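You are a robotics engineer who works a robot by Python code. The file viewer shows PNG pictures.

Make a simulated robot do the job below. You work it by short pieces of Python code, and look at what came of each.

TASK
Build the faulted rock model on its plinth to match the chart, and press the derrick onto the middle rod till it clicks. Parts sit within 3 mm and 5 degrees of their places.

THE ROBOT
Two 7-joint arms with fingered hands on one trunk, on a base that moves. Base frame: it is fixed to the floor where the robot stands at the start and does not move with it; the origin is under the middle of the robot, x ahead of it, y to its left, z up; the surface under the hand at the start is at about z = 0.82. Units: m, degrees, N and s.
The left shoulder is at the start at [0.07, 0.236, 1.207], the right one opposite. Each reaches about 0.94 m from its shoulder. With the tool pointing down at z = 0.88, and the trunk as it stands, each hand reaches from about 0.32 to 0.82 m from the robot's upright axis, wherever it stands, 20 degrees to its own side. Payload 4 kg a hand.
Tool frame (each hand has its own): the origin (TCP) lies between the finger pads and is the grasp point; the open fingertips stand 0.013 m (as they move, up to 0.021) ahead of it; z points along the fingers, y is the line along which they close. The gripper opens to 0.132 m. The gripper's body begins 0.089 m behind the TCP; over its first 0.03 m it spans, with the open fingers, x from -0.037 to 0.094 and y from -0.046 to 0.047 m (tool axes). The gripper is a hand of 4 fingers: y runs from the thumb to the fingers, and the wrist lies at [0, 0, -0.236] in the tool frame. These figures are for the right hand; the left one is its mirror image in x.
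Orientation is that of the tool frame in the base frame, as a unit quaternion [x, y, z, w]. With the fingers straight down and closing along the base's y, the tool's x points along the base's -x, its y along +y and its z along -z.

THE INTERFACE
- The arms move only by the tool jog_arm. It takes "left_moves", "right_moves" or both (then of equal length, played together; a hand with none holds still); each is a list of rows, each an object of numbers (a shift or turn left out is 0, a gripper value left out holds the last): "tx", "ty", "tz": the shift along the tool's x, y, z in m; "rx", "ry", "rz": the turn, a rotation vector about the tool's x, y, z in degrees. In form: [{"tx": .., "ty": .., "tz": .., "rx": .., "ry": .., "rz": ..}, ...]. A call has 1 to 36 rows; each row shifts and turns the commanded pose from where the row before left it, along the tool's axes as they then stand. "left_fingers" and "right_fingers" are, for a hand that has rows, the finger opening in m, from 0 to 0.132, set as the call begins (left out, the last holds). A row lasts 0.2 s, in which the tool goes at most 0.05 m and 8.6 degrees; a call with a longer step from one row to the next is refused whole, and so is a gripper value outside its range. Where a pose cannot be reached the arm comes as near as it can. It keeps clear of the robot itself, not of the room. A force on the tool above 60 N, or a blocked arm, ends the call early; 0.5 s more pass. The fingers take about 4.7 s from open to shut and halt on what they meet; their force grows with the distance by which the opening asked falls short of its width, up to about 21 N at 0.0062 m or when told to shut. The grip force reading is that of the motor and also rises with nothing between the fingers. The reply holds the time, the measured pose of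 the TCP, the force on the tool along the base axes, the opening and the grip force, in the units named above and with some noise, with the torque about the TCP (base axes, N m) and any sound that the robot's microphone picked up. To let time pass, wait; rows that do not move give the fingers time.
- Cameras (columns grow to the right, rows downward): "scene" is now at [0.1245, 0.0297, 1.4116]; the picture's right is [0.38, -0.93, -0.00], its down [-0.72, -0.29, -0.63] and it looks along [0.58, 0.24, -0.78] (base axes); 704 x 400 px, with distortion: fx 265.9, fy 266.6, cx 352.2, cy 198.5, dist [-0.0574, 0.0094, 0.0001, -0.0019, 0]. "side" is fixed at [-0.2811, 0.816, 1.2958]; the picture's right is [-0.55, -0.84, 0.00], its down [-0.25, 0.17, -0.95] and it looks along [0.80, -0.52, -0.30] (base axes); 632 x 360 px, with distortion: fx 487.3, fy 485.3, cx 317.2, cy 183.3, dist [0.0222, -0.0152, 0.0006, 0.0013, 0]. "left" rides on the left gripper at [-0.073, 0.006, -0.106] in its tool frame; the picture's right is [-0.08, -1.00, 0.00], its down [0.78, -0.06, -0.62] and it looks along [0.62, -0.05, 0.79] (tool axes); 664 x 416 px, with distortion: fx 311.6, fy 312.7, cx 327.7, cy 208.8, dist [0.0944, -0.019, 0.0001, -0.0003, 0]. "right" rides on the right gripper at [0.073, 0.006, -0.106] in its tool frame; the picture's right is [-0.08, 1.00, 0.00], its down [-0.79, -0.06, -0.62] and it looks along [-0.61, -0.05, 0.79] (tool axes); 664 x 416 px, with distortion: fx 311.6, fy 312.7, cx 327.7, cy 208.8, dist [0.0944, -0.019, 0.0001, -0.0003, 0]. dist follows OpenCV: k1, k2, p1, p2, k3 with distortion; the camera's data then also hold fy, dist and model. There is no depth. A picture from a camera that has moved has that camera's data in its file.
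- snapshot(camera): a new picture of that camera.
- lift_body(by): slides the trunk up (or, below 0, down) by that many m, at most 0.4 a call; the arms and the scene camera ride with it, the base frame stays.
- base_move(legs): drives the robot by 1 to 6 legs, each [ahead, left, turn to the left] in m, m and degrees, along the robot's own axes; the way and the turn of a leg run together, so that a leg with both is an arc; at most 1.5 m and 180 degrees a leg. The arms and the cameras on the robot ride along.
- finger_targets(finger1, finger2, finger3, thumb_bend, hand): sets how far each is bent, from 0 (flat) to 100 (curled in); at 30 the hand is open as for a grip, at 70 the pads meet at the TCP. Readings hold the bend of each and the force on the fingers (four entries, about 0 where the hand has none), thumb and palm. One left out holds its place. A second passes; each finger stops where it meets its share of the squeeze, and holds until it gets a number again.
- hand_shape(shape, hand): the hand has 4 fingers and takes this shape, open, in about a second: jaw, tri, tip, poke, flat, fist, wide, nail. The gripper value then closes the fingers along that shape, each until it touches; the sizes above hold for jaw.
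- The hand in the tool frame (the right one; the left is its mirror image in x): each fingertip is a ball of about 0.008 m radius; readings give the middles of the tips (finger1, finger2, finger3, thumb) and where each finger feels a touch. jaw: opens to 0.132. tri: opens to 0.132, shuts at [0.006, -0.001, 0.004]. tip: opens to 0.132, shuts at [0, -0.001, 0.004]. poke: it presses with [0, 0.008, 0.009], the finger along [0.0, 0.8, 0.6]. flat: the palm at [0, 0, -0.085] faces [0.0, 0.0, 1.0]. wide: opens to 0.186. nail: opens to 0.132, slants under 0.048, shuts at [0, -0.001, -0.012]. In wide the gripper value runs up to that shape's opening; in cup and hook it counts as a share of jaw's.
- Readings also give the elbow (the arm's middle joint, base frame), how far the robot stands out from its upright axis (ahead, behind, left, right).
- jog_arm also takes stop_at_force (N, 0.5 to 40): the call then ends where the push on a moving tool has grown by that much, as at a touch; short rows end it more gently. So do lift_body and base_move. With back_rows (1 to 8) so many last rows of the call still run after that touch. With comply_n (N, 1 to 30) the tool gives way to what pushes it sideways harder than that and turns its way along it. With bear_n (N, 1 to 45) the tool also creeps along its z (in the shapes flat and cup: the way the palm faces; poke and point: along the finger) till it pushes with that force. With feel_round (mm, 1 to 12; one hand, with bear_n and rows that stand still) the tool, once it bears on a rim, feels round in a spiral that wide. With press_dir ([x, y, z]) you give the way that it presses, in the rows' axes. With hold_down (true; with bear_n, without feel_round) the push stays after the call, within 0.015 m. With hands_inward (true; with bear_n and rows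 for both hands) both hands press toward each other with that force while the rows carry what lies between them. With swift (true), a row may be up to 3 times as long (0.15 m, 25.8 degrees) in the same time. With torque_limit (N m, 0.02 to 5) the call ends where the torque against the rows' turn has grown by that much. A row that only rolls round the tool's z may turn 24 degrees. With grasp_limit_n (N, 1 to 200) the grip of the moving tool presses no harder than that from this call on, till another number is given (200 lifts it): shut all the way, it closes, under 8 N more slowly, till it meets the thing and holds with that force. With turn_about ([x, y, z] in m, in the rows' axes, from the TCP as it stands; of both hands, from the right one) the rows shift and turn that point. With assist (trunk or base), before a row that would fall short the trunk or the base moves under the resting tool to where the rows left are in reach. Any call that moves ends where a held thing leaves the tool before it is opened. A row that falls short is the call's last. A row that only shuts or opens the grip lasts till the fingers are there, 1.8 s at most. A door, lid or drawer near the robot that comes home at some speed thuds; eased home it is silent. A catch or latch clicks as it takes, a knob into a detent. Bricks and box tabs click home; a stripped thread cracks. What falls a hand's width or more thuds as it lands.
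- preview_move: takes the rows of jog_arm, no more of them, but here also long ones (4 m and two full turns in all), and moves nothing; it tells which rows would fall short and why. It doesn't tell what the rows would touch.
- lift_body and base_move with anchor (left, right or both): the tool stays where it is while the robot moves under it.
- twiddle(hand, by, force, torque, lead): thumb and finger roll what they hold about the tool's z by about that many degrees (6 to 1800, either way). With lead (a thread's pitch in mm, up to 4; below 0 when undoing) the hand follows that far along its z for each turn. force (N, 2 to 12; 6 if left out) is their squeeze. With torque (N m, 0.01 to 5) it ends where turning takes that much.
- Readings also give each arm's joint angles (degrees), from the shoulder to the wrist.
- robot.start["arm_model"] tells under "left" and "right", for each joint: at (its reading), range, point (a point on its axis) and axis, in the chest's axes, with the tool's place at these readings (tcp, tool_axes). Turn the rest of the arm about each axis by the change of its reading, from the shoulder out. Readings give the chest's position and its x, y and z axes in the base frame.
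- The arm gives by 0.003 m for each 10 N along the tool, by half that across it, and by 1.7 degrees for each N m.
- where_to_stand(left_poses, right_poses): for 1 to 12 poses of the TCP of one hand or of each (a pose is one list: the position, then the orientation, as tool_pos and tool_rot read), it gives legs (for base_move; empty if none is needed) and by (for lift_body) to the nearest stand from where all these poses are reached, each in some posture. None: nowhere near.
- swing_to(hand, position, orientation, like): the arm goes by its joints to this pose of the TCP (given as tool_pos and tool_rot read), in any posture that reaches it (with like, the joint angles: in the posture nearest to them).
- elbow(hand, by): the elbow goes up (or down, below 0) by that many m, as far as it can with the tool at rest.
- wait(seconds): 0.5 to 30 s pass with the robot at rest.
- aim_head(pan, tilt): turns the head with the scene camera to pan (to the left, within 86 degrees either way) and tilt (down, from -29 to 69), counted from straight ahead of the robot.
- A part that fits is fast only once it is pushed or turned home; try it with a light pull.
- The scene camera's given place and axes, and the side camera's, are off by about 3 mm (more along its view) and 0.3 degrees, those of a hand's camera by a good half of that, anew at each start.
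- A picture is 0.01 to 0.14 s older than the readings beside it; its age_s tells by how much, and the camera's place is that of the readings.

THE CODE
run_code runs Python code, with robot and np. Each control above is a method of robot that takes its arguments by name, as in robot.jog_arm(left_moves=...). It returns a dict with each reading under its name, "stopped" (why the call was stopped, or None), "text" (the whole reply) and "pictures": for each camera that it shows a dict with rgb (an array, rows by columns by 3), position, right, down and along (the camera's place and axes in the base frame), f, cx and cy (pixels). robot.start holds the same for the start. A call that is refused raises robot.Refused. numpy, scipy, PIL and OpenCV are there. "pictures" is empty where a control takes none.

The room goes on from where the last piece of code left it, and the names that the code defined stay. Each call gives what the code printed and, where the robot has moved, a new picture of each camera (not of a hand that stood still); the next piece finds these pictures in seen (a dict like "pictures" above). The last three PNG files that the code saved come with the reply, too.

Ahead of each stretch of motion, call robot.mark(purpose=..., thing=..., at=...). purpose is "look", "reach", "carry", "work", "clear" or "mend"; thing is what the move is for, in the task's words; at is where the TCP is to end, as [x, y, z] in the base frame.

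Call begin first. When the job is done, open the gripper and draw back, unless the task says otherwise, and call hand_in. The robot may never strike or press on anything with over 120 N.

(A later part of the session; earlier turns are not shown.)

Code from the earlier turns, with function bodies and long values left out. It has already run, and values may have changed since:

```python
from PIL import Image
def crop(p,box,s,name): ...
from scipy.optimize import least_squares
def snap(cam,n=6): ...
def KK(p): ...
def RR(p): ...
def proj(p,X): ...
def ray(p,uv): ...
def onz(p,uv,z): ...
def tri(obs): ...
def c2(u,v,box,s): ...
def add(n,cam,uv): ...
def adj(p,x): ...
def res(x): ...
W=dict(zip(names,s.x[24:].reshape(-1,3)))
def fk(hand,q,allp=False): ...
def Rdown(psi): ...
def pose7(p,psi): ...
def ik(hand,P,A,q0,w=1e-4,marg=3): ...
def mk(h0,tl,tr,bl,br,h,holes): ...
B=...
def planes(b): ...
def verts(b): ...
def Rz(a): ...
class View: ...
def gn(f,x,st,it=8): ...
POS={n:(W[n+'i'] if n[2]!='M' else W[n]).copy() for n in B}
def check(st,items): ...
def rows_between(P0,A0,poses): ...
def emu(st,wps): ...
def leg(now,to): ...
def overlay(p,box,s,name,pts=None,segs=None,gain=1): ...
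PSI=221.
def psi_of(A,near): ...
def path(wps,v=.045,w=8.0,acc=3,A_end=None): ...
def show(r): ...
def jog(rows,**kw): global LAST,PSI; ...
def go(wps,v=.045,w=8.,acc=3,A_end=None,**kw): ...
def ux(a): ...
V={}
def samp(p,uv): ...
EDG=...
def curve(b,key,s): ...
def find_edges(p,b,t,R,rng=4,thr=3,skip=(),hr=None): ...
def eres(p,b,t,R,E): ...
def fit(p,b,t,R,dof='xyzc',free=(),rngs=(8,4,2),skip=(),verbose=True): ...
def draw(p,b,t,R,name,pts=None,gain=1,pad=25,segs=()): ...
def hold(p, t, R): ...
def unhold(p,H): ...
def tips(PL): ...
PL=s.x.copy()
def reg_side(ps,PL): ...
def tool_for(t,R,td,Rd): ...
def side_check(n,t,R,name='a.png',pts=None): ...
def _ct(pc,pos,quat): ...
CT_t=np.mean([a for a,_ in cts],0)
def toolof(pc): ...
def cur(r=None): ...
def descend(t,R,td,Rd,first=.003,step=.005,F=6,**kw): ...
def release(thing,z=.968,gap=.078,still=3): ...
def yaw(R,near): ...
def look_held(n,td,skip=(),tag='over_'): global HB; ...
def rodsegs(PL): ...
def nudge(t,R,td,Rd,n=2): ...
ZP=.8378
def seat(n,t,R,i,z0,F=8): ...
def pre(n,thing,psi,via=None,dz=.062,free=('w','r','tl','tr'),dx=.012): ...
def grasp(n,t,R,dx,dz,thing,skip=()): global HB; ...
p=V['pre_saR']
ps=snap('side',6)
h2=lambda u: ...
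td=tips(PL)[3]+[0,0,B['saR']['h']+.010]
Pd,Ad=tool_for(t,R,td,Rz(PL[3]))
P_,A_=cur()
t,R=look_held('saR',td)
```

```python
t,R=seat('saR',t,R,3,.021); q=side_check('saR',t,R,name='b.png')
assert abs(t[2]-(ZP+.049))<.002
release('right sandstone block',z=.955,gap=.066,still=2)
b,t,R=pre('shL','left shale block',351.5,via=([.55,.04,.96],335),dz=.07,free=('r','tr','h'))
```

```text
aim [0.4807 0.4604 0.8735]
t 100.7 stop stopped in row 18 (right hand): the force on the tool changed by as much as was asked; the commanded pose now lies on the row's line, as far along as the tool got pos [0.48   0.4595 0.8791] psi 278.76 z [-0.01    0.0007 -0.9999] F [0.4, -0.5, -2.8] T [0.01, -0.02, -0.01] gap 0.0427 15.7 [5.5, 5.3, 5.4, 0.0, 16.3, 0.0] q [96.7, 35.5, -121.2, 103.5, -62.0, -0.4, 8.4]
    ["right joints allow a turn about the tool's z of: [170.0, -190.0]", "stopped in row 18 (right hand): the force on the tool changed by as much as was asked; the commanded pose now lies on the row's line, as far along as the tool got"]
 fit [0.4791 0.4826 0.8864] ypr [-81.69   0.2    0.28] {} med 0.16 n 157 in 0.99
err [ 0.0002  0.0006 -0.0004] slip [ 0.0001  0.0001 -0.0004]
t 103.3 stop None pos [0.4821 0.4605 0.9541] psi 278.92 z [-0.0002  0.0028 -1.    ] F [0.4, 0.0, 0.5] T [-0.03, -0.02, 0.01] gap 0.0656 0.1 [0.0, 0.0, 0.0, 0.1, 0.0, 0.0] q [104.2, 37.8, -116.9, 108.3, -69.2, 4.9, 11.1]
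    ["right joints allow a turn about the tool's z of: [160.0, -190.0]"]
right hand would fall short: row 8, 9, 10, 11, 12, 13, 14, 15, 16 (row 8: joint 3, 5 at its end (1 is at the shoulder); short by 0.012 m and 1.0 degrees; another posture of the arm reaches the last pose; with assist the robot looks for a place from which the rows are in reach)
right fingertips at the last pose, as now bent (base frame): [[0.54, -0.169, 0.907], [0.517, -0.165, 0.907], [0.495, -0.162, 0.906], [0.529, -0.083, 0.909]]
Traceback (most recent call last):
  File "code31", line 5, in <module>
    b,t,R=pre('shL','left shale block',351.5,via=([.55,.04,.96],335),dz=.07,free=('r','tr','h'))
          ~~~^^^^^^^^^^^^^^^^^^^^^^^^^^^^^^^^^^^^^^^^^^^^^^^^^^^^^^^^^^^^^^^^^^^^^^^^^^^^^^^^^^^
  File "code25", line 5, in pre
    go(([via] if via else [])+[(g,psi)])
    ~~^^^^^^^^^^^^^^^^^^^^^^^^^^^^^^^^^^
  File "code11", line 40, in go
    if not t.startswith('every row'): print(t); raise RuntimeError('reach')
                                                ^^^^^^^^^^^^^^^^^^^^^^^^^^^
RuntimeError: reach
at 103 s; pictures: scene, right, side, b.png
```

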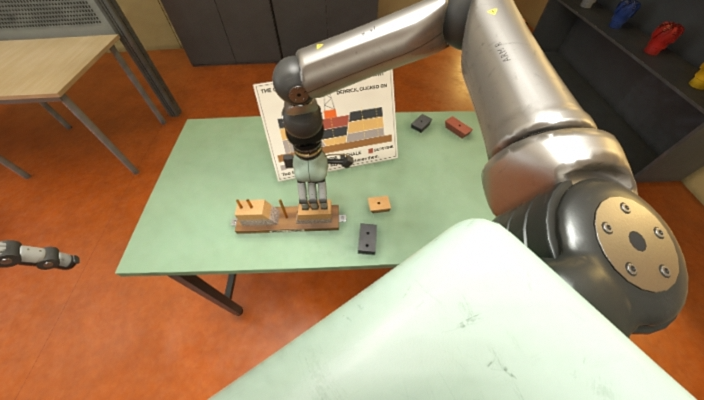

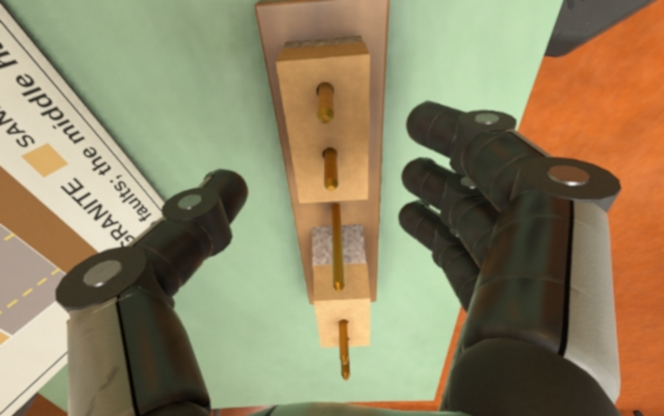

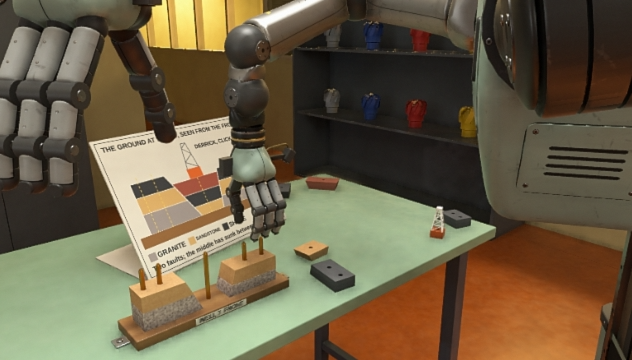

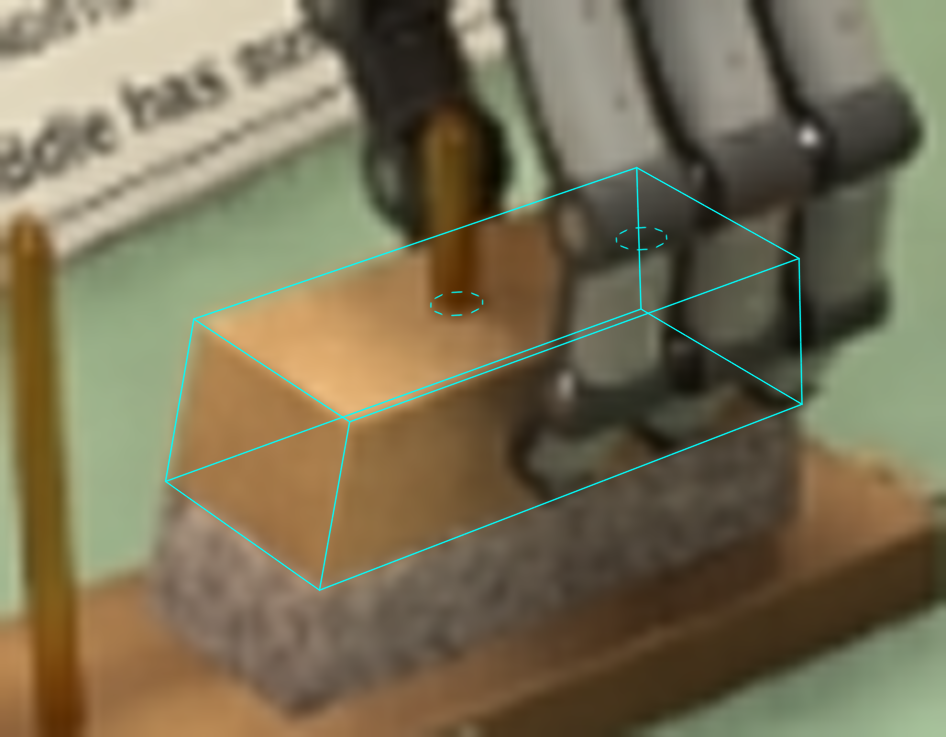

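```python
b,t,R=pre('shL','left shale block',351.5,via=([.58,.16,.915],325),dz=.07,free=('r','tr','h'))
```

```text
16 rows; aim [ 0.5218 -0.1228  0.9108] 351.5
t 107.0 stop None pos [ 0.5233 -0.1267  0.9138] psi 351.62 z [ 0.0081  0.0014 -1.    ] F [-0.4, 1.2, -0.3] T [0.01, 0.0, 0.0] gap 0.0656 0.0 [0.0, 0.0, 0.0, 0.0, 0.0, 0.0] q [75.7, 122.7, -100.8, 103.5, -65.5, 2.1, -150.0]
    ["right joints allow a turn about the tool's z of: [320.0, -20.0]"]
 fit [ 0.5096 -0.1185  0.8419] ypr [-8.2  0.   0. ] {'r': np.float64(4.31), 'tr': np.float64(21.76), 'h': np.float64(24.3)} med 0.1 n 170 in 0.97
at 107 s; pictures: scene, right, side, a.png
```

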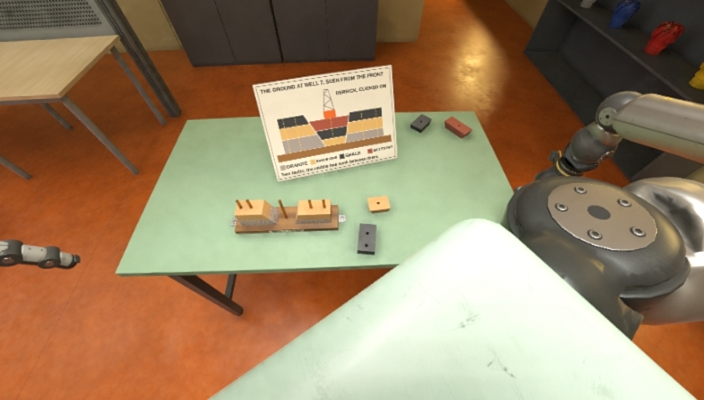

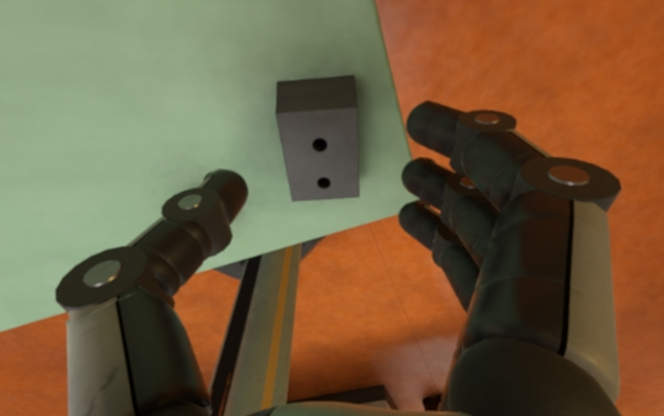

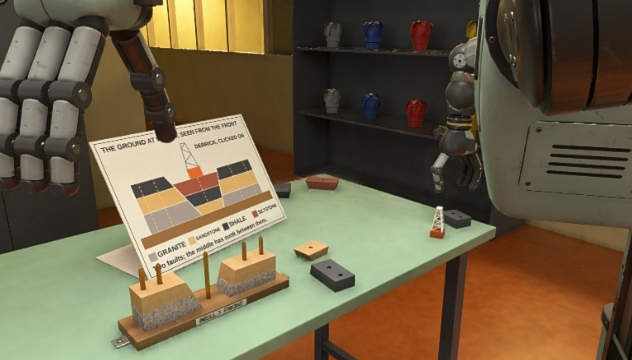

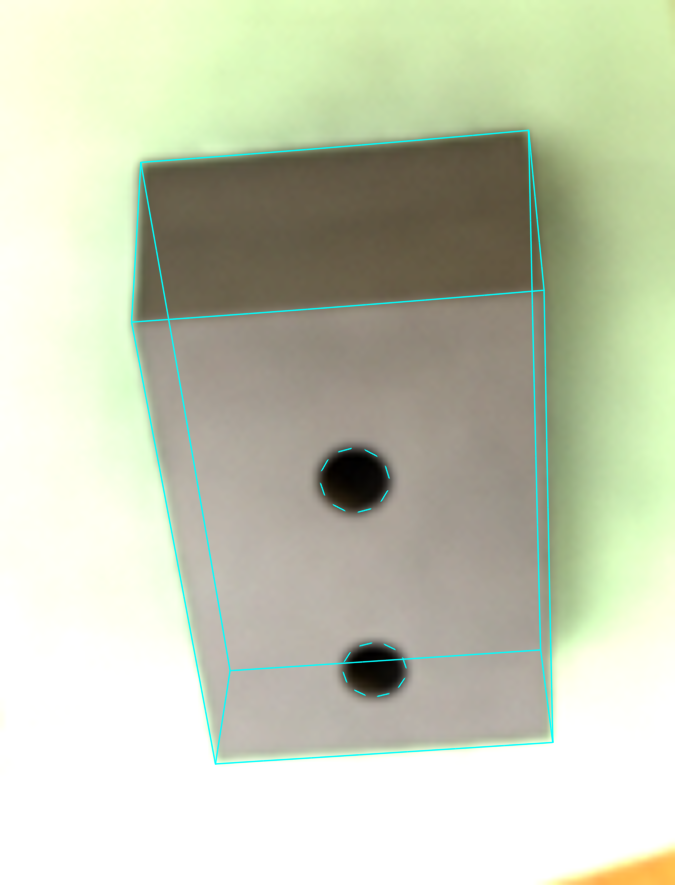

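```python
B['shL'].update(h=.0235,tr=.0217); B['shR']['h']=.0235; B['shM']['h']=.0235
t,R=grasp('shL',t,R,-.009,-.003,'left shale block')
td=tips(PL)[1]+[0,0,B['shL']['h']+.010]
Pd,Ad=tool_for(t,R,td,Rz(PL[3])); P_,A_=cur()
robot.mark(purpose='carry',thing='left shale block',at=[Pd[0],Pd[1],.92])
go([(P_+[.02,0,.07],PSI-2),([.58,.10,.925],328),([.52,.37,.98],302),(Pd+[.003,-.025,.016],280),(Pd,psi_of(Ad,278))],A_end=Ad)
t,R=look_held('shL',td); draw(V['over_shL'],B['shL'],t,R,'b.png',gain=1.8); q=side_check('shL',t,R,pts=tips(PL)[:2])
```

```text
6 rows; aim [ 0.5007 -0.1172  0.8389] 351.8
t 109.2 stop None pos [ 0.5001 -0.1164  0.8389] psi 351.74 z [ 0. -0. -1.] F [-0.1, -0.3, 0.0] T [-0.01, -0.05, -0.04] gap 0.0656 0.2 [0.1, 0.0, 0.1, 0.0, 0.1, 0.0] q [77.4, 119.0, -116.0, 103.0, -52.4, -1.9, -148.8]
    ["right joints allow a turn about the tool's z of: [330.0, -30.0]"]
t 111.0 stop None pos [ 0.4994 -0.117   0.8383] psi 351.74 z [ 0. -0. -1.] F [0.1, -0.5, -0.2] T [0.0, 0.0, -0.02] gap 0.0441 21.1 [6.6, 6.7, 6.7, 0.0, 19.8, 0.0] q [77.4, 118.9, -116.0, 103.1, -52.5, -2.0, -148.6]
    ["right joints allow a turn about the tool's z of: [330.0, -30.0]"]
[[0.0229, 0.0248, 0.0051], [0.0001, 0.0248, 0.0048], [-0.0231, 0.025, 0.0051], [-0.0007, -0.0227, 0.0028]]
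 fit [ 0.511  -0.1165  0.8441] ypr [-8.37 -0.19  0.46] {} med 0.18 n 221 in 0.95
21 rows; aim [0.4526 0.6545 0.9636] 278.46
t 116.4 stop None pos [0.4509 0.6521 0.9598] psi 278.92 z [-0.01    0.0006 -1.    ] F [0.2, -1.3, -2.5] T [0.02, 0.0, 0.02] gap 0.0445 20.7 [6.6, 6.8, 6.5, 0.0, 19.9, 0.0] q [98.8, 6.4, -112.9, 70.5, -71.6, 15.7, 7.0]
    ["right joints allow a turn about the tool's z of: [170.0, -200.0]"]
 fit [0.4534 0.6425 0.9648] ypr [-81.16   0.06  -0.09] {} med 0.19 n 223 in 0.94
err [ 0.0017 -0.0016 -0.0036] slip [-0.0001 -0.0001  0.0001]
at 116 s; pictures: scene, right, side, b.png, a.png
```

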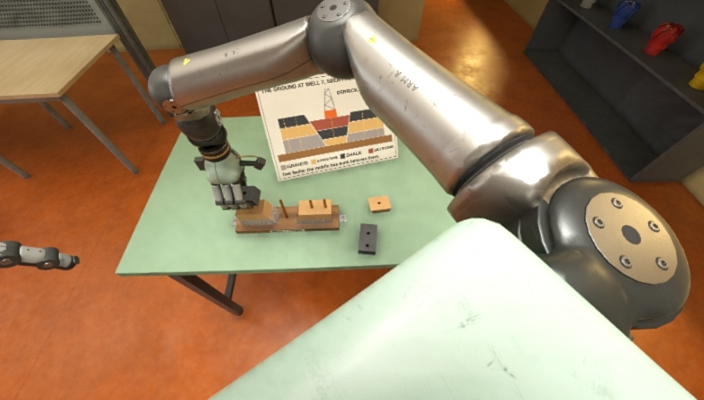

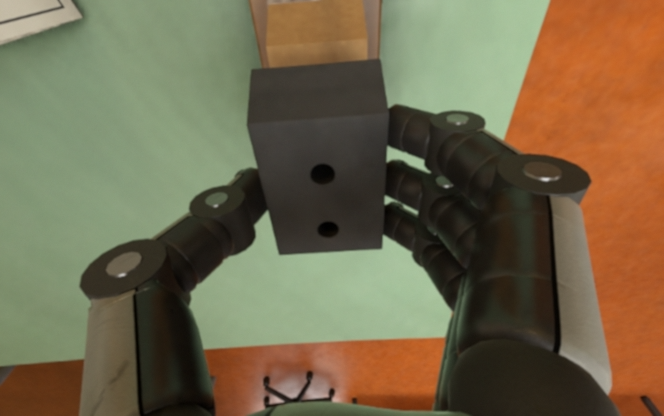

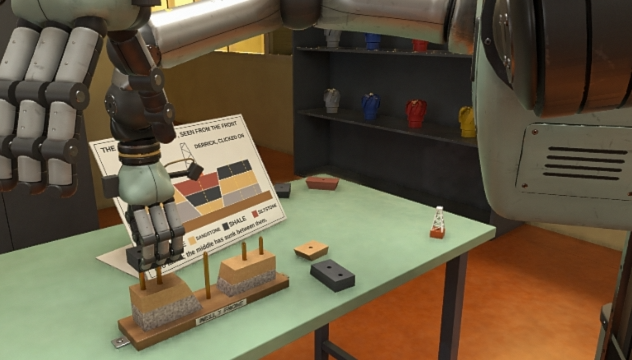

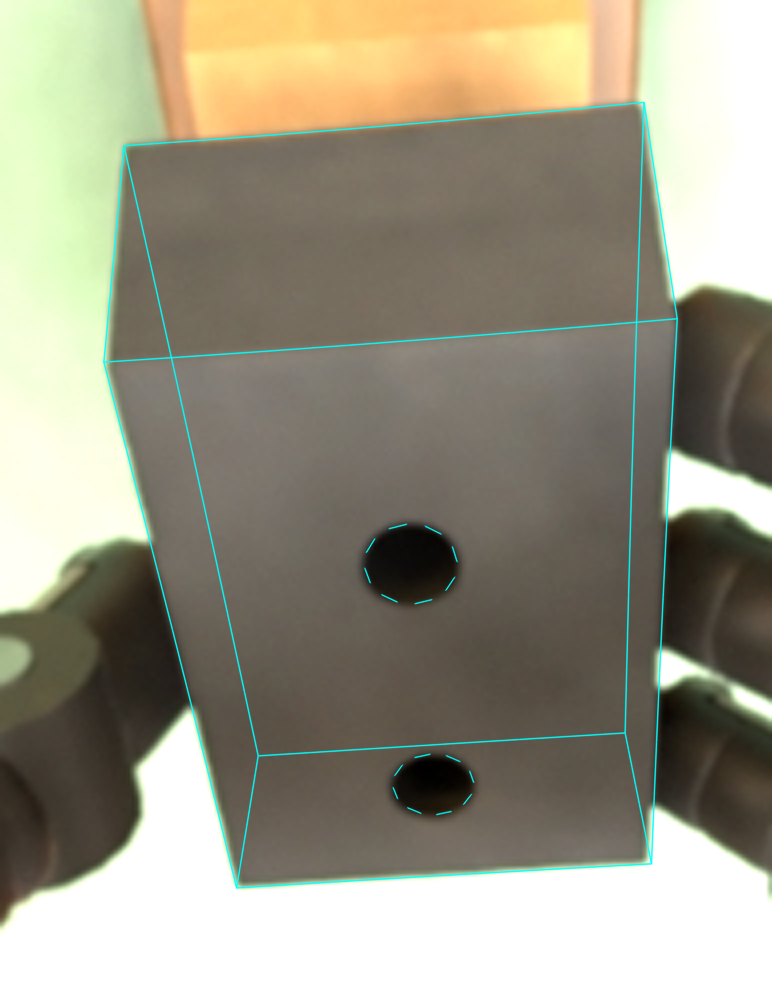

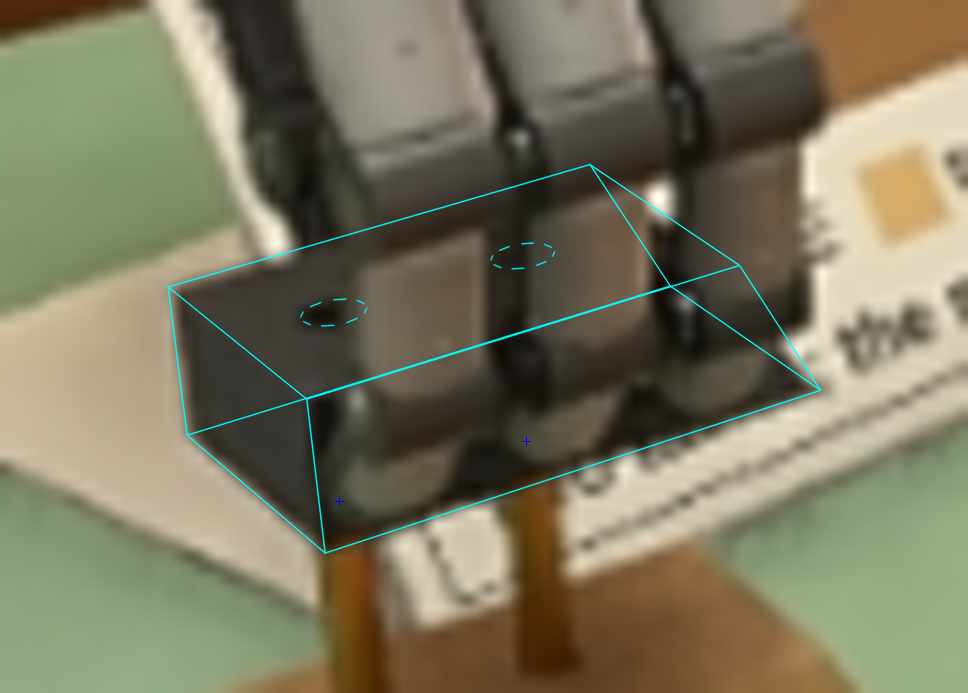

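```python
t,R=seat('shL',t,R,1,.062); q=side_check('shL',t,R,name='b.png')
assert abs(t[2]-(ZP+.0855))<.002
release('left shale block',z=.968,gap=.066,still=2)
b,t,R=pre('shR','right shale block',180.4,via=([.425,.33,.97],188),dz=.065,free=('r','tl','h'),dx=.016)
```

```text
aim [0.4525 0.6545 0.9125]
t 119.4 stop stopped in row 11 (right hand): the force on the tool changed by as much as was asked; the commanded pose now lies on the row's line, as far along as the tool got pos [0.4508 0.6555 0.918 ] psi 278.11 z [-0.01    0.0007 -0.9999] F [0.7, -2.4, 1.2] T [0.0, -0.03, 0.05] gap 0.0442 20.9 [6.6, 6.7, 6.6, 0.0, 20.0, 0.1] q [94.4, 4.7, -114.6, 66.6, -69.0, 13.8, 6.4]
    ["right joints allow a turn about the tool's z of: [170.0, -200.0]", "stopped in row 11 (right hand): the force on the tool changed by as much as was asked; the commanded pose now lies on the row's line, as far along as the tool got"]
 fit [0.4523 0.6452 0.9235] ypr [-82.06  -0.2   -0.16] {} med 0.13 n 176 in 0.97
err [-0.0012 -0.0023  0.0002] slip [-0.0002 -0.     -0.0001]
t 121.8 stop None pos [0.4509 0.6553 0.9668] psi 278.11 z [-0.0015  0.0013 -1.    ] F [0.3, -0.7, 0.2] T [-0.04, 0.03, 0.01] gap 0.0654 0.0 [0.1, 0.0, 0.0, 0.0, 0.0, 0.1] q [100.2, 5.5, -114.1, 70.3, -71.2, 17.0, 8.5]
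    ["right joints allow a turn about the tool's z of: [170.0, -200.0]"]
15 rows; aim [0.4204 0.3177 0.9065] 180.4
t 125.3 stop None pos [0.4221 0.3148 0.9063] psi 180.46 z [ 0.004 -0.004 -1.   ] F [-0.2, 0.1, 0.0] T [-0.02, 0.02, 0.01] gap 0.0657 0.1 [0.0, 0.0, 0.1, 0.0, 0.1, 0.0] q [99.9, 57.8, -122.2, 132.9, -68.8, -12.2, 111.8]
    ["right joints allow a turn about the tool's z of: [60.0, -280.0]"]
 fit [0.4367 0.3172 0.8428] ypr [-179.7    0.     0. ] {'r': np.float64(4.45), 'tl': np.float64(-29.66), 'h': np.float64(23.19)} med 0.09 n 183 in 0.97
at 125 s; pictures: scene, right, side, b.png, a.png
```

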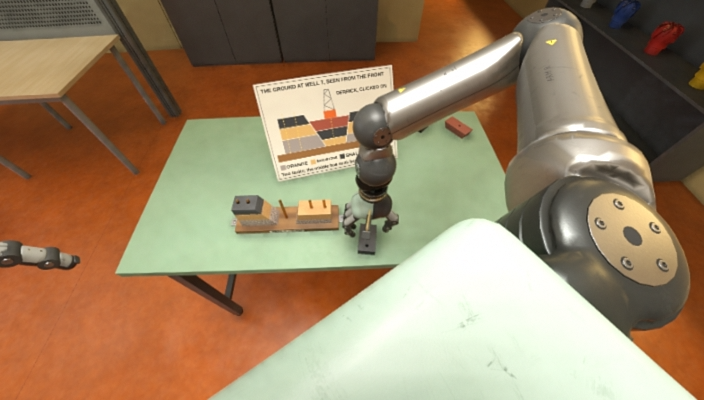

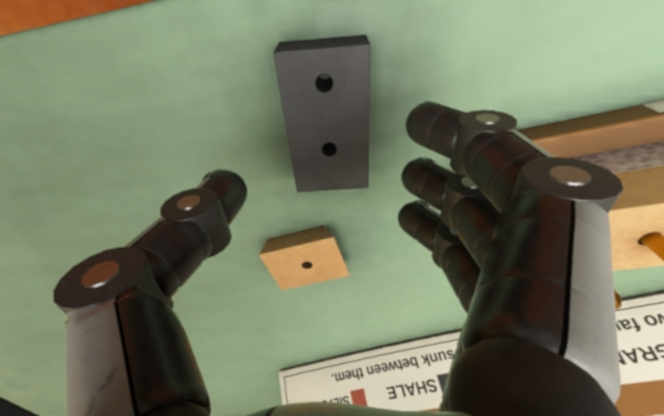

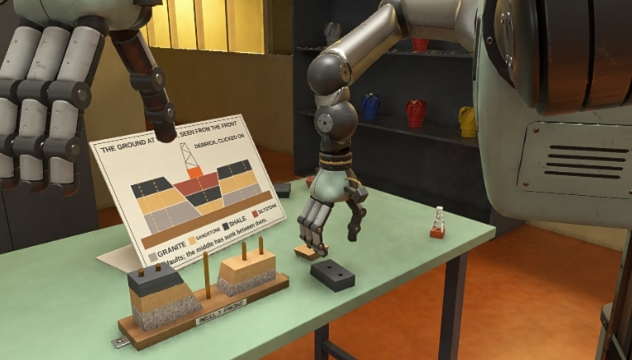

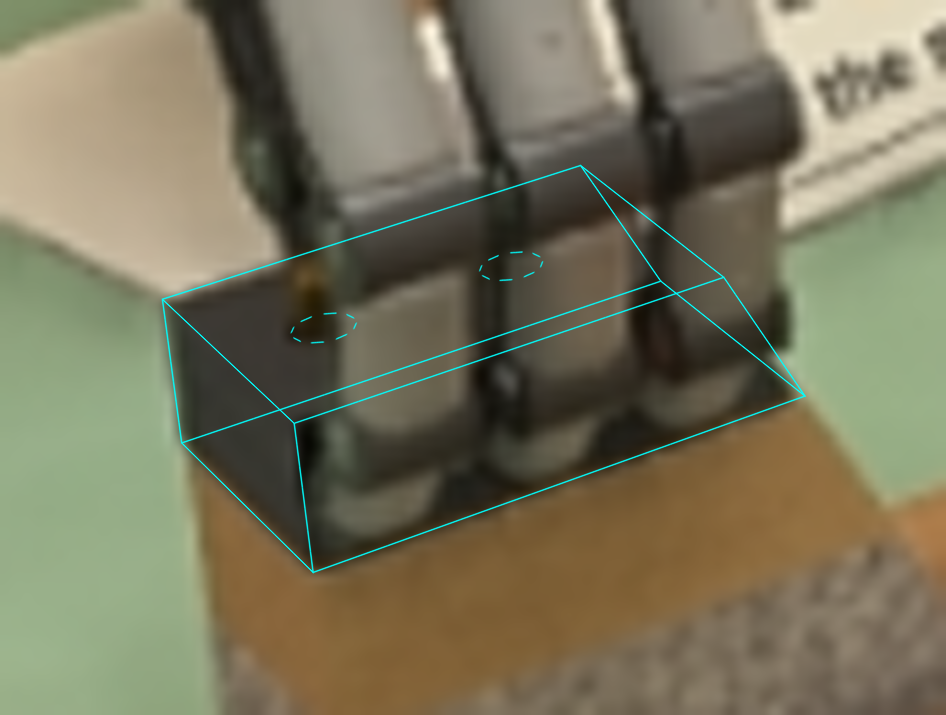

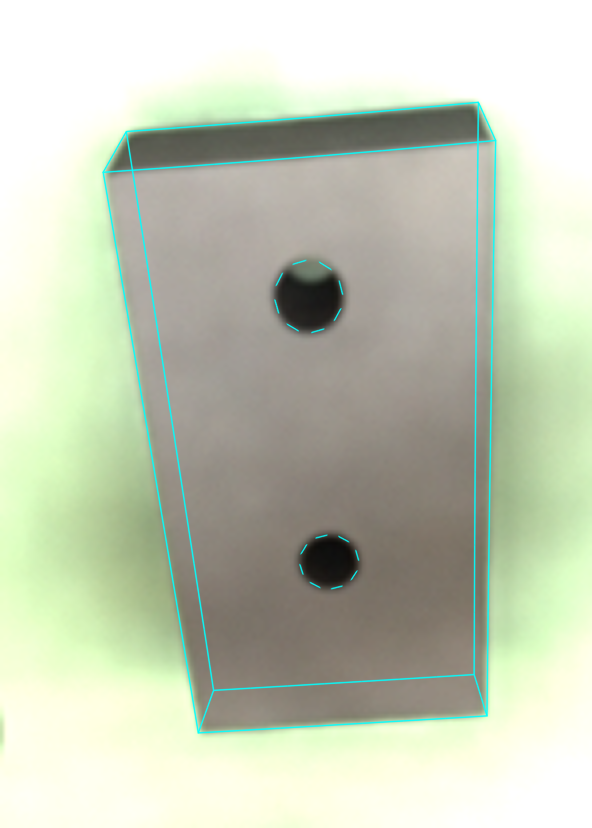

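```python
B['shR']['tl']=-.0297
t,R=grasp('shR',t,R,.014,-.004,'right shale block')
td=tips(PL)[3]+[0,0,B['shR']['h']+.011]
Pd,Ad=tool_for(t,R,td,Rz(PL[3])); P_,A_=cur()
robot.mark(purpose='carry',thing='right shale block',at=[Pd[0],Pd[1],.906])
go([(P_+[0,0,.04],PSI),([.44,.33,.975],222),(Pd+[-.003,-.02,.018],274),(Pd,psi_of(Ad,278))],A_end=Ad,v=.04)
t,R=look_held('shR',td); draw(V['over_shR'],B['shR'],t,R,'b.png',gain=1.5,pts=tips(PL),segs=rodsegs(PL)); q=side_check('shR',t,R,pts=tips(PL)[3:])
```

```text
5 rows; aim [0.4227 0.3172 0.8388] 180.3
t 126.8 stop None pos [0.4231 0.3171 0.8385] psi 180.11 z [ 0.  0. -1.] F [-0.7, -0.5, 0.1] T [0.03, 0.04, -0.04] gap 0.0657 0.1 [0.1, 0.0, 0.0, 0.1, 0.0, 0.0] q [89.5, 55.4, -124.1, 124.9, -60.6, -19.3, 105.4]
    ["right joints allow a turn about the tool's z of: [70.0, -280.0]"]
t 129.3 stop None pos [0.4224 0.3183 0.836 ] psi 180.34 z [ 0.    -0.002 -1.   ] F [-0.2, -1.0, -0.5] T [-0.01, -0.04, -0.05] gap 0.0448 20.7 [5.9, 6.0, 6.1, 0.1, 18.8, 0.1] q [89.4, 55.0, -124.0, 124.8, -60.8, -19.2, 105.6]
    ["right joints allow a turn about the tool's z of: [60.0, -280.0]"]
[[0.0225, 0.0237, 0.0049], [-0.0002, 0.0245, 0.0053], [-0.0237, 0.0242, 0.0052], [-0.0002, -0.0242, 0.0026]]
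 fit [0.4377 0.3163 0.8428] ypr [-179.76    0.14    0.04] {} med 0.12 n 209 in 0.97
15 rows; aim [0.4798 0.4679 0.9522] 278.33
t 132.7 stop None pos [0.4795 0.4681 0.9516] psi 278.19 z [-0.0013 -0.0015 -1.    ] F [-0.6, 0.2, -2.5] T [-0.01, -0.01, -0.02] gap 0.0447 21.2 [6.1, 6.0, 6.1, 0.1, 18.2, 0.0] q [105.3, 36.0, -118.9, 108.0, -67.4, 5.8, 12.7]
    ["right joints allow a turn about the tool's z of: [160.0, -190.0]"]
 fit [0.4791 0.4821 0.955 ] ypr [-81.83  -0.01  -0.18] {} med 0.16 n 206 in 0.95
err [ 0.0006  0.0005 -0.0019] slip [ 0.0002 -0.0001  0.0002]
at 133 s; pictures: scene, right, side, b.png, a.png
```

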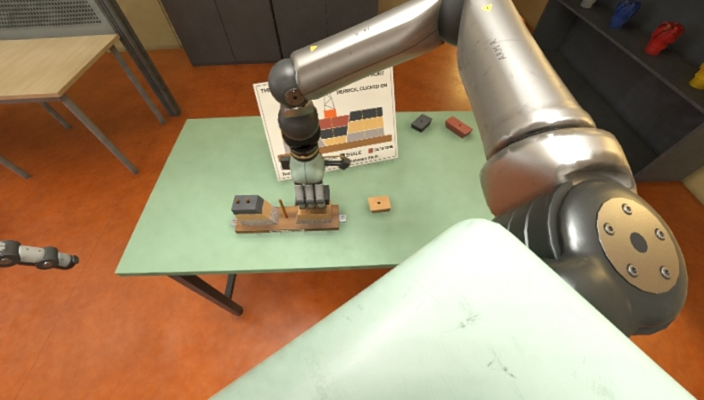

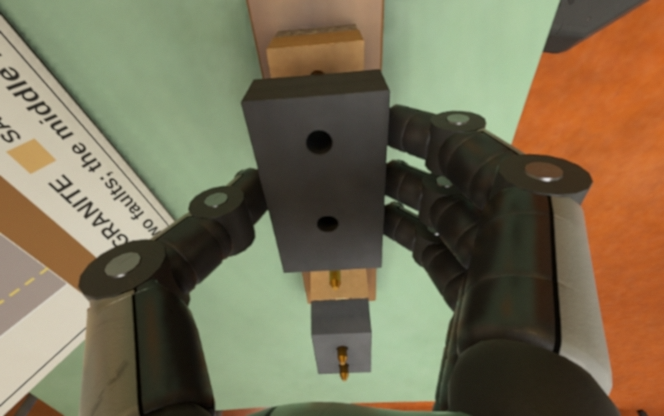

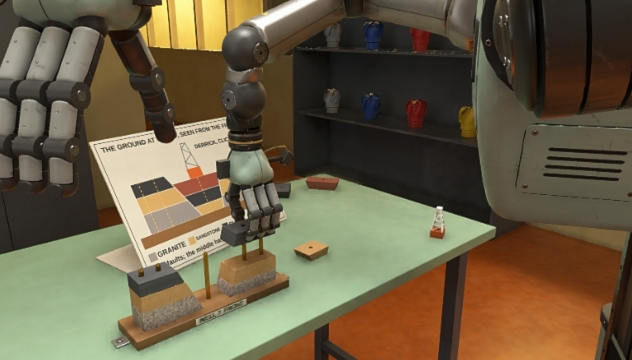

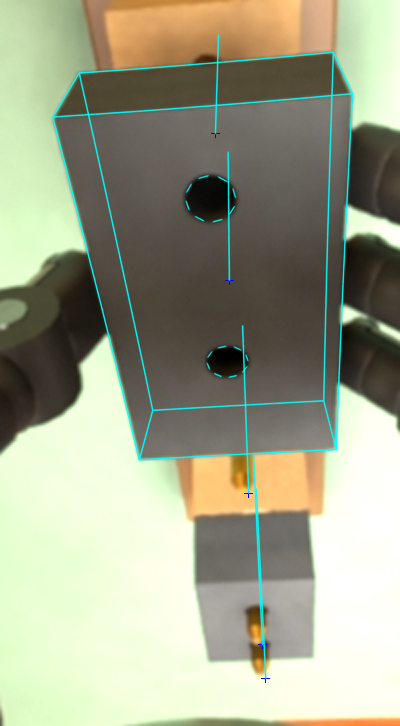

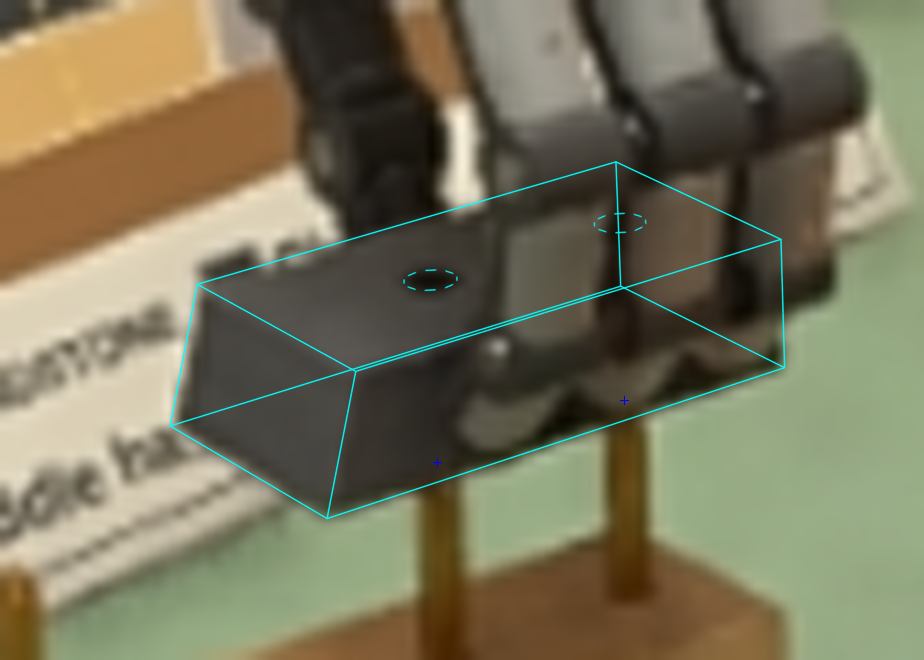

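```python
HOME={'grL':(1,.034),'saL':(1,.062),'shL':(1,.0855),'grR':(3,.021),'saR':(3,.049),'shR':(3,.0725),'saM':(2,.018),'shM':(2,.0415),'siM':(2,.067)}
DONE=['grL','grR','saL','saR','shL']
def home(n,PLx): return np.r_[tips(PLx)[HOME[n][0]][:2],PLx[2]+.001+HOME[n][1]],Rz(PLx[3])
def blocked(p,X,b,t,R,grow=0.):
    o=(p['position']-t)@R; d=(X-p['position'])@R; N=planes(b)
    den=d@N[:,:3].T; tt=(N[:,3]+grow-N[:,:3]@o)/den
    ti=np.where(den<0,tt,-1e9).max(1); to=np.where(den>0,tt,1e9).min(1)
    return (ti<to)&(ti<1-.004/np.linalg.norm(d,axis=1))
def register(p,held=None,name=None,PL0=None,gain=1.3,zs=.001):
    x=(PL if PL0 is None else PL0).copy(); x0=x.copy()
    for rg in (8,5,3,2):
        EE=[]
        for n in DONE:
            t,R=home(n,x); E=[]
            for k_,s,q,nr in find_edges(p,B[n],t,R,rg,thr=5,skip=(4,5,6,7,('h',0),('h',1))):
                X=curve(B[n],k_,s)@R.T+t; ok=np.ones(len(s),bool)
                if held: ok&=~blocked(p,X,*held,grow=.0015)
                for m in DONE:
                    if m!=n: ok&=~blocked(p,X,B[m],*home(m,x),grow=.0003)
                ok&=(q[:,1]<95)|((q[:,0]>262)&(q[:,0]<388))
                if ok.any(): E.append((k_,s[ok],q[ok],nr[ok]))
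            if E: EE.append((n,E))
        sc=np.array([.001,.001,.001,.1])
        s=least_squares(lambda d:np.r_[np.concatenate([eres(p,B[n],*home(n,x+d*sc),E) for n,E in EE]),(x+d*sc-x0)/[.02,.02,zs*4,.8]],np.zeros(4),loss='cauchy',f_scale=max(.4,rg/4))
        x=x+s.x*sc
    print(' reg shift',(x-PL)[:3]@Rz(PL[3]),'yaw %.2f'%x[3],'n',len(s.fun),'med',np.median(np.abs(s.fun)).round(2),[(n,[e[0][1] for e in E]) for n,E in EE])
    if name:
        sg=[]
        for n in DONE:
            t,R=home(n,x); v=verts(B[n])@R.T+t; sg+=[(v[e[0]],v[e[1]]) for e in EDG[:4]]
        overlay(p,(220,0,420,400),3,name,pts=tips(x),segs=sg,gain=gain)
    return x
for key,dn in [('up_grL',1),('up_grR',2)]:
    D0=DONE; DONE=D0[:dn]; register(V[key]); DONE=D0
PLx=register(V['over_shR'],(B['shR'],t,R),'a.png')
```

```text
reg shift [ 0.0009 -0.0003 -0.0017] yaw 278.10 n 103 med 0.15 [('grL', [0, 1, 2, 3, 9, 10])]
 reg shift [-0.0006  0.0001  0.0003] yaw 278.75 n 165 med 0.21 [('grL', [0, 1, 2, 3, 9, 10]), ('grR', [0, 1, 2, 3])]
 reg shift [ 0.0018  0.0017 -0.001 ] yaw 278.56 n 149 med 0.28 [('grR', [1]), ('saL', [1, 9, 10]), ('saR', [0, 1, 2, 9, 10]), ('shL', [0, 1, 2, 3, 9, 10])]
at 133 s; pictures: a.png
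```

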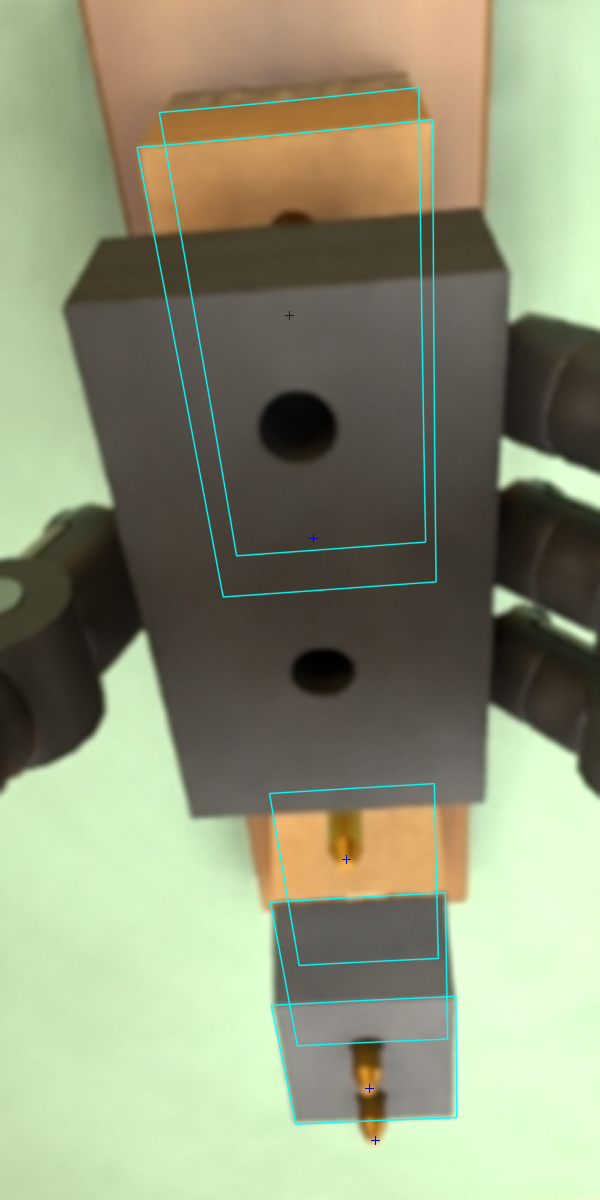

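```python
def seat(n,t,R,PLx,F=8,extra=.006):
    td2,Rd=home(n,PLx); Rd=Rz(PL[3])
    descend(t,R,td2-[0,0,extra],Rd,F=F)
    return look_held(n,td2,skip=(('h',0),('h',1)),tag='down_')
t,R=seat('shR',t,R,PLx); q=side_check('shR',t,R,name='b.png')
assert abs(t[2]-(ZP+.0725))<.0025
DONE.append('shR')
release('right shale block',z=.952,gap=.066,still=2)
V['up_shR']=snap('right',4); register(V['up_shR'])
b,t,R=pre('saM','middle sandstone block',284.3,via=([.53,.34,.952],283),dz=.062,free=('r','tl','tr','br'),dx=.008)
```

```text
aim [0.4822 0.4664 0.8988]
t 135.8 stop stopped in row 12 (right hand): the force on the tool changed by as much as was asked; the commanded pose now lies on the row's line, as far along as the tool got pos [0.4796 0.4667 0.9054] psi 278.60 z [-0.0015  0.0013 -1.    ] F [-1.2, 0.7, 0.8] T [0.0, 0.07, -0.02] gap 0.0447 21.4 [6.7, 6.7, 6.8, 0.0, 18.4, 0.1] q [100.4, 34.7, -121.3, 104.7, -63.3, 2.0, 10.6]
    ["right joints allow a turn about the tool's z of: [160.0, -190.0]", "stopped in row 12 (right hand): the force on the tool changed by as much as was asked; the commanded pose now lies on the row's line, as far along as the tool got"]
 fit [0.4788 0.4813 0.9103] ypr [-81.49   0.3    0.12] {} med 0.11 n 160 in 0.99
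err [-0.0004 -0.0018  0.0009] slip [0.0003 0.0001 0.    ]
t 138.3 stop None pos [0.4828 0.4658 0.9519] psi 278.60 z [-0.0002  0.0028 -1.    ] F [0.1, 0.4, 0.1] T [0.01, 0.02, -0.01] gap 0.0652 0.1 [0.1, 0.0, 0.1, 0.1, 0.0, 0.1] q [105.1, 36.3, -118.7, 107.6, -67.7, 5.6, 11.7]
    ["right joints allow a turn about the tool's z of: [160.0, -190.0]"]
 reg shift [ 0.0018 -0.0002 -0.0013] yaw 278.80 n 291 med 0.33 [('grL', [1, 9, 10]), ('grR', [1]), ('saL', [1, 9, 10]), ('saR', [1, 9, 10]), ('shL', [0, 1, 2, 3, 9, 10]), ('shR', [0, 1, 2, 3, 9, 10])]
7 rows; aim [0.5467 0.2841 0.8977] 284.3
t 140.1 stop None pos [0.5467 0.2846 0.9005] psi 284.38 z [ 0.0044 -0.0009 -1.    ] F [-1.3, -0.1, 0.6] T [0.0, 0.01, -0.01] gap 0.0652 0.1 [0.1, 0.0, 0.0, 0.1, 0.1, 0.1] q [101.9, 66.6, -123.0, 113.8, -67.9, -4.6, -18.3]
    ["right joints allow a turn about the tool's z of: [190.0, -150.0]"]
 fit [0.5466 0.2932 0.8376] ypr [-75.93   0.     0.  ] {'r': np.float64(4.32), 'tl': np.float64(-30.53), 'tr': np.float64(33.42), 'br': np.float64(27.52)} med 0.09 n 125 in 1.0
at 140 s; pictures: scene, right, side, b.png, a.png
```

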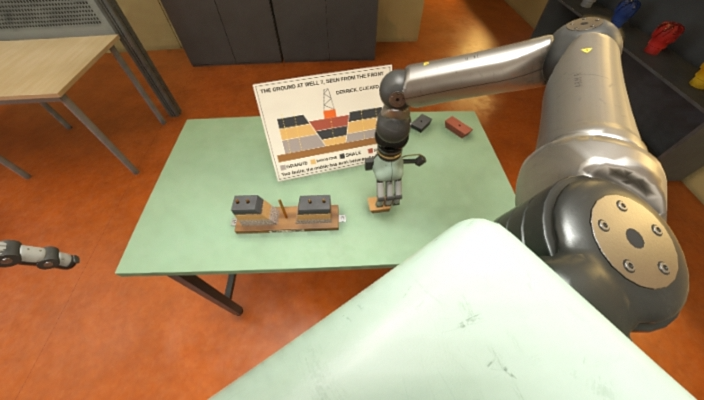

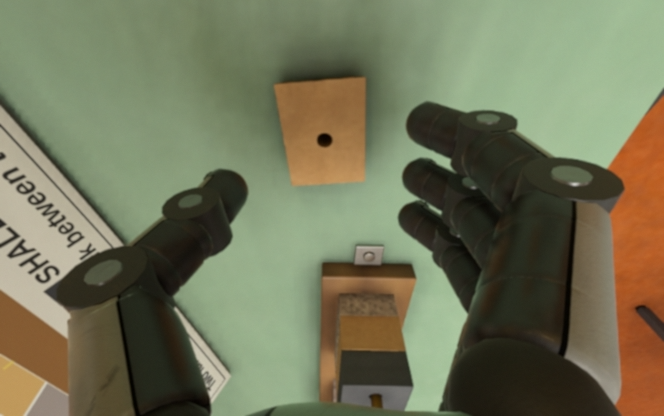

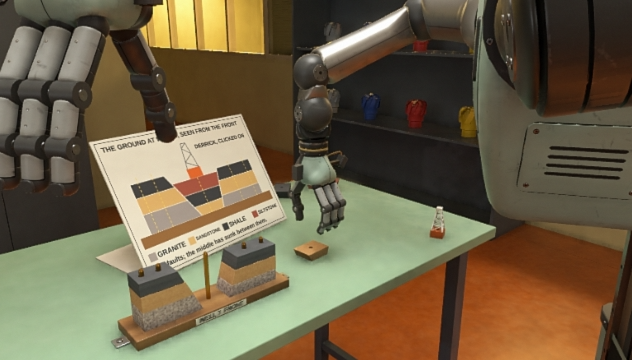

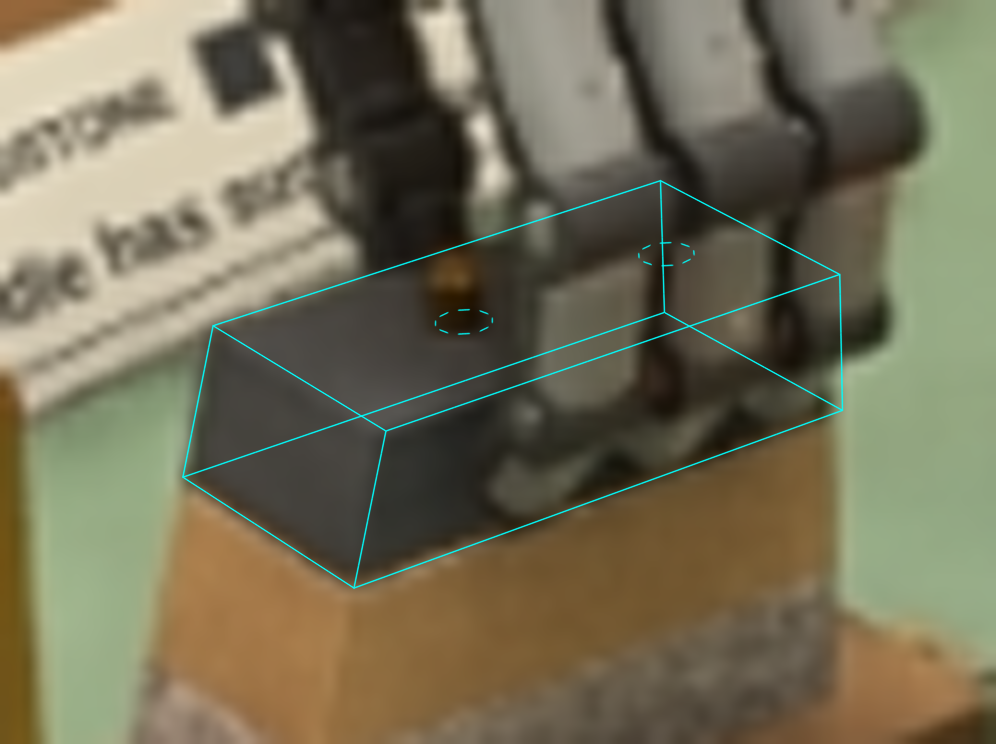

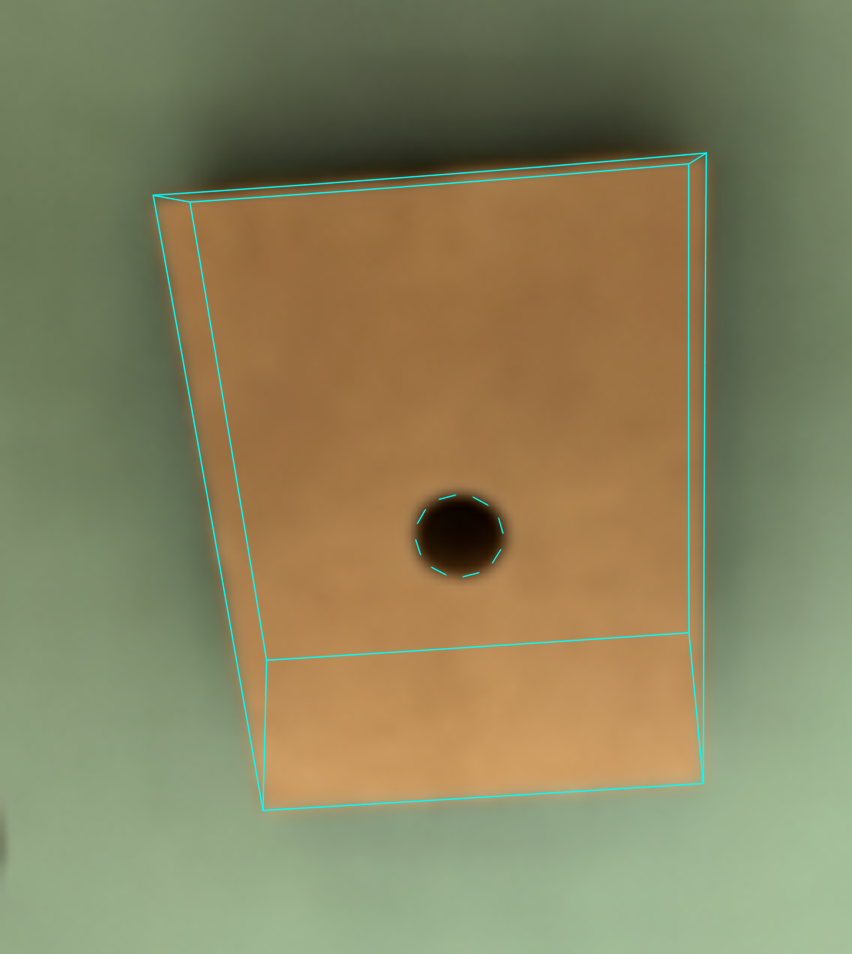

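```python
B['saM'].update(tl=-.0305,tr=.0334,br=.0284,bl=-.022)
PL[:3]+=ux(PL[3])*.0005
t,R=grasp('saM',t,R,.002,-.002,'middle sandstone block')
print(cur()[0],t)
td=tips(PL)[2]+[0,0,B['saM']['h']+.011]
R=Rz(yaw(R,284))
Pd,Ad=tool_for(t,R,td,Rz(PL[3])); P_,A_=cur()
robot.mark(purpose='carry',thing='middle sandstone block',at=[Pd[0],Pd[1],.854])
go([(P_+[0,0,.04],PSI),([.53,.33,.97],283),(Pd+[.004,-.02,.018],279),(Pd,psi_of(Ad,278))],A_end=Ad,v=.04)
t,R=look_held('saM',td); PLx=register(V['over_saM'],(B['saM'],t,R),'b.png'); print('err',(t-tips(PLx)[2])@Rz(PL[3])); q=side_check('saM',t,R,pts=tips(PL)[2:3])
draw(V['over_saM'],B['saM'],t,R,'c.png')
```

```text
5 rows; aim [0.5471 0.2912 0.8356] 284.07
t 141.7 stop None pos [0.5497 0.2917 0.8349] psi 284.22 z [ 0.0016 -0.0012 -1.    ] F [-0.3, -1.6, 3.7] T [0.01, 0.15, 0.07] gap 0.0652 0.0 [0.0, 0.1, 3.0, 0.0, 0.0, 0.0] q [90.0, 62.6, -120.9, 106.4, -60.1, -8.5, -21.6]
    ["right joints allow a turn about the tool's z of: [190.0, -150.0]"]
t 143.5 stop None pos [0.5494 0.2918 0.8346] psi 284.38 z [-0.0028 -0.0004 -1.    ] F [-0.2, 0.2, 2.4] T [0.01, 0.13, 0.0] gap 0.0446 21.1 [6.5, 6.5, 8.3, 0.0, 18.8, 0.1] q [90.0, 62.5, -120.9, 106.4, -60.1, -8.4, -21.7]
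    ["right joints allow a turn about the tool's z of: [190.0, -150.0]"]
[[0.0223, 0.0248, 0.0042], [0.0008, 0.0247, 0.0046], [-0.0224, 0.0275, 0.0066], [0.0003, -0.023, 0.003]]
 fit [0.5498 0.2935 0.8379] ypr [-74.61  -0.46   0.76] {} med 0.1 n 180 in 0.98
[0.5504 0.2905 0.8349] [0.5498 0.2935 0.8379]
12 rows; aim [0.4673 0.5569 0.9544] 277.12
t 146.4 stop None pos [0.4617 0.559  0.9519] psi 276.90 z [-0.0027 -0.003  -1.    ] F [-0.2, 0.1, -0.9] T [-0.01, 0.0, 0.03] gap 0.0444 21.1 [6.4, 6.4, 6.5, 0.0, 19.1, 0.0] q [100.8, 22.0, -113.7, 92.6, -69.9, 9.0, 14.3]
    ["right joints allow a turn about the tool's z of: [160.0, -200.0]"]
 fit [0.4623 0.5628 0.9549] ypr [-82.21  -0.44   0.59] {} med 0.13 n 179 in 0.96
err [-0.0035 -0.0044 -0.0026] slip [-0.0002 -0.      0.0003]
 reg shift [-0.0026  0.0002 -0.001 ] yaw 278.51 n 82 med 0.14 [('shL', [0, 2, 3]), ('shR', [0, 2, 3, 11])]
err [-0.001  -0.0045  0.0275]
at 146 s; pictures: scene, right, side, b.png, a.png, c.png
```

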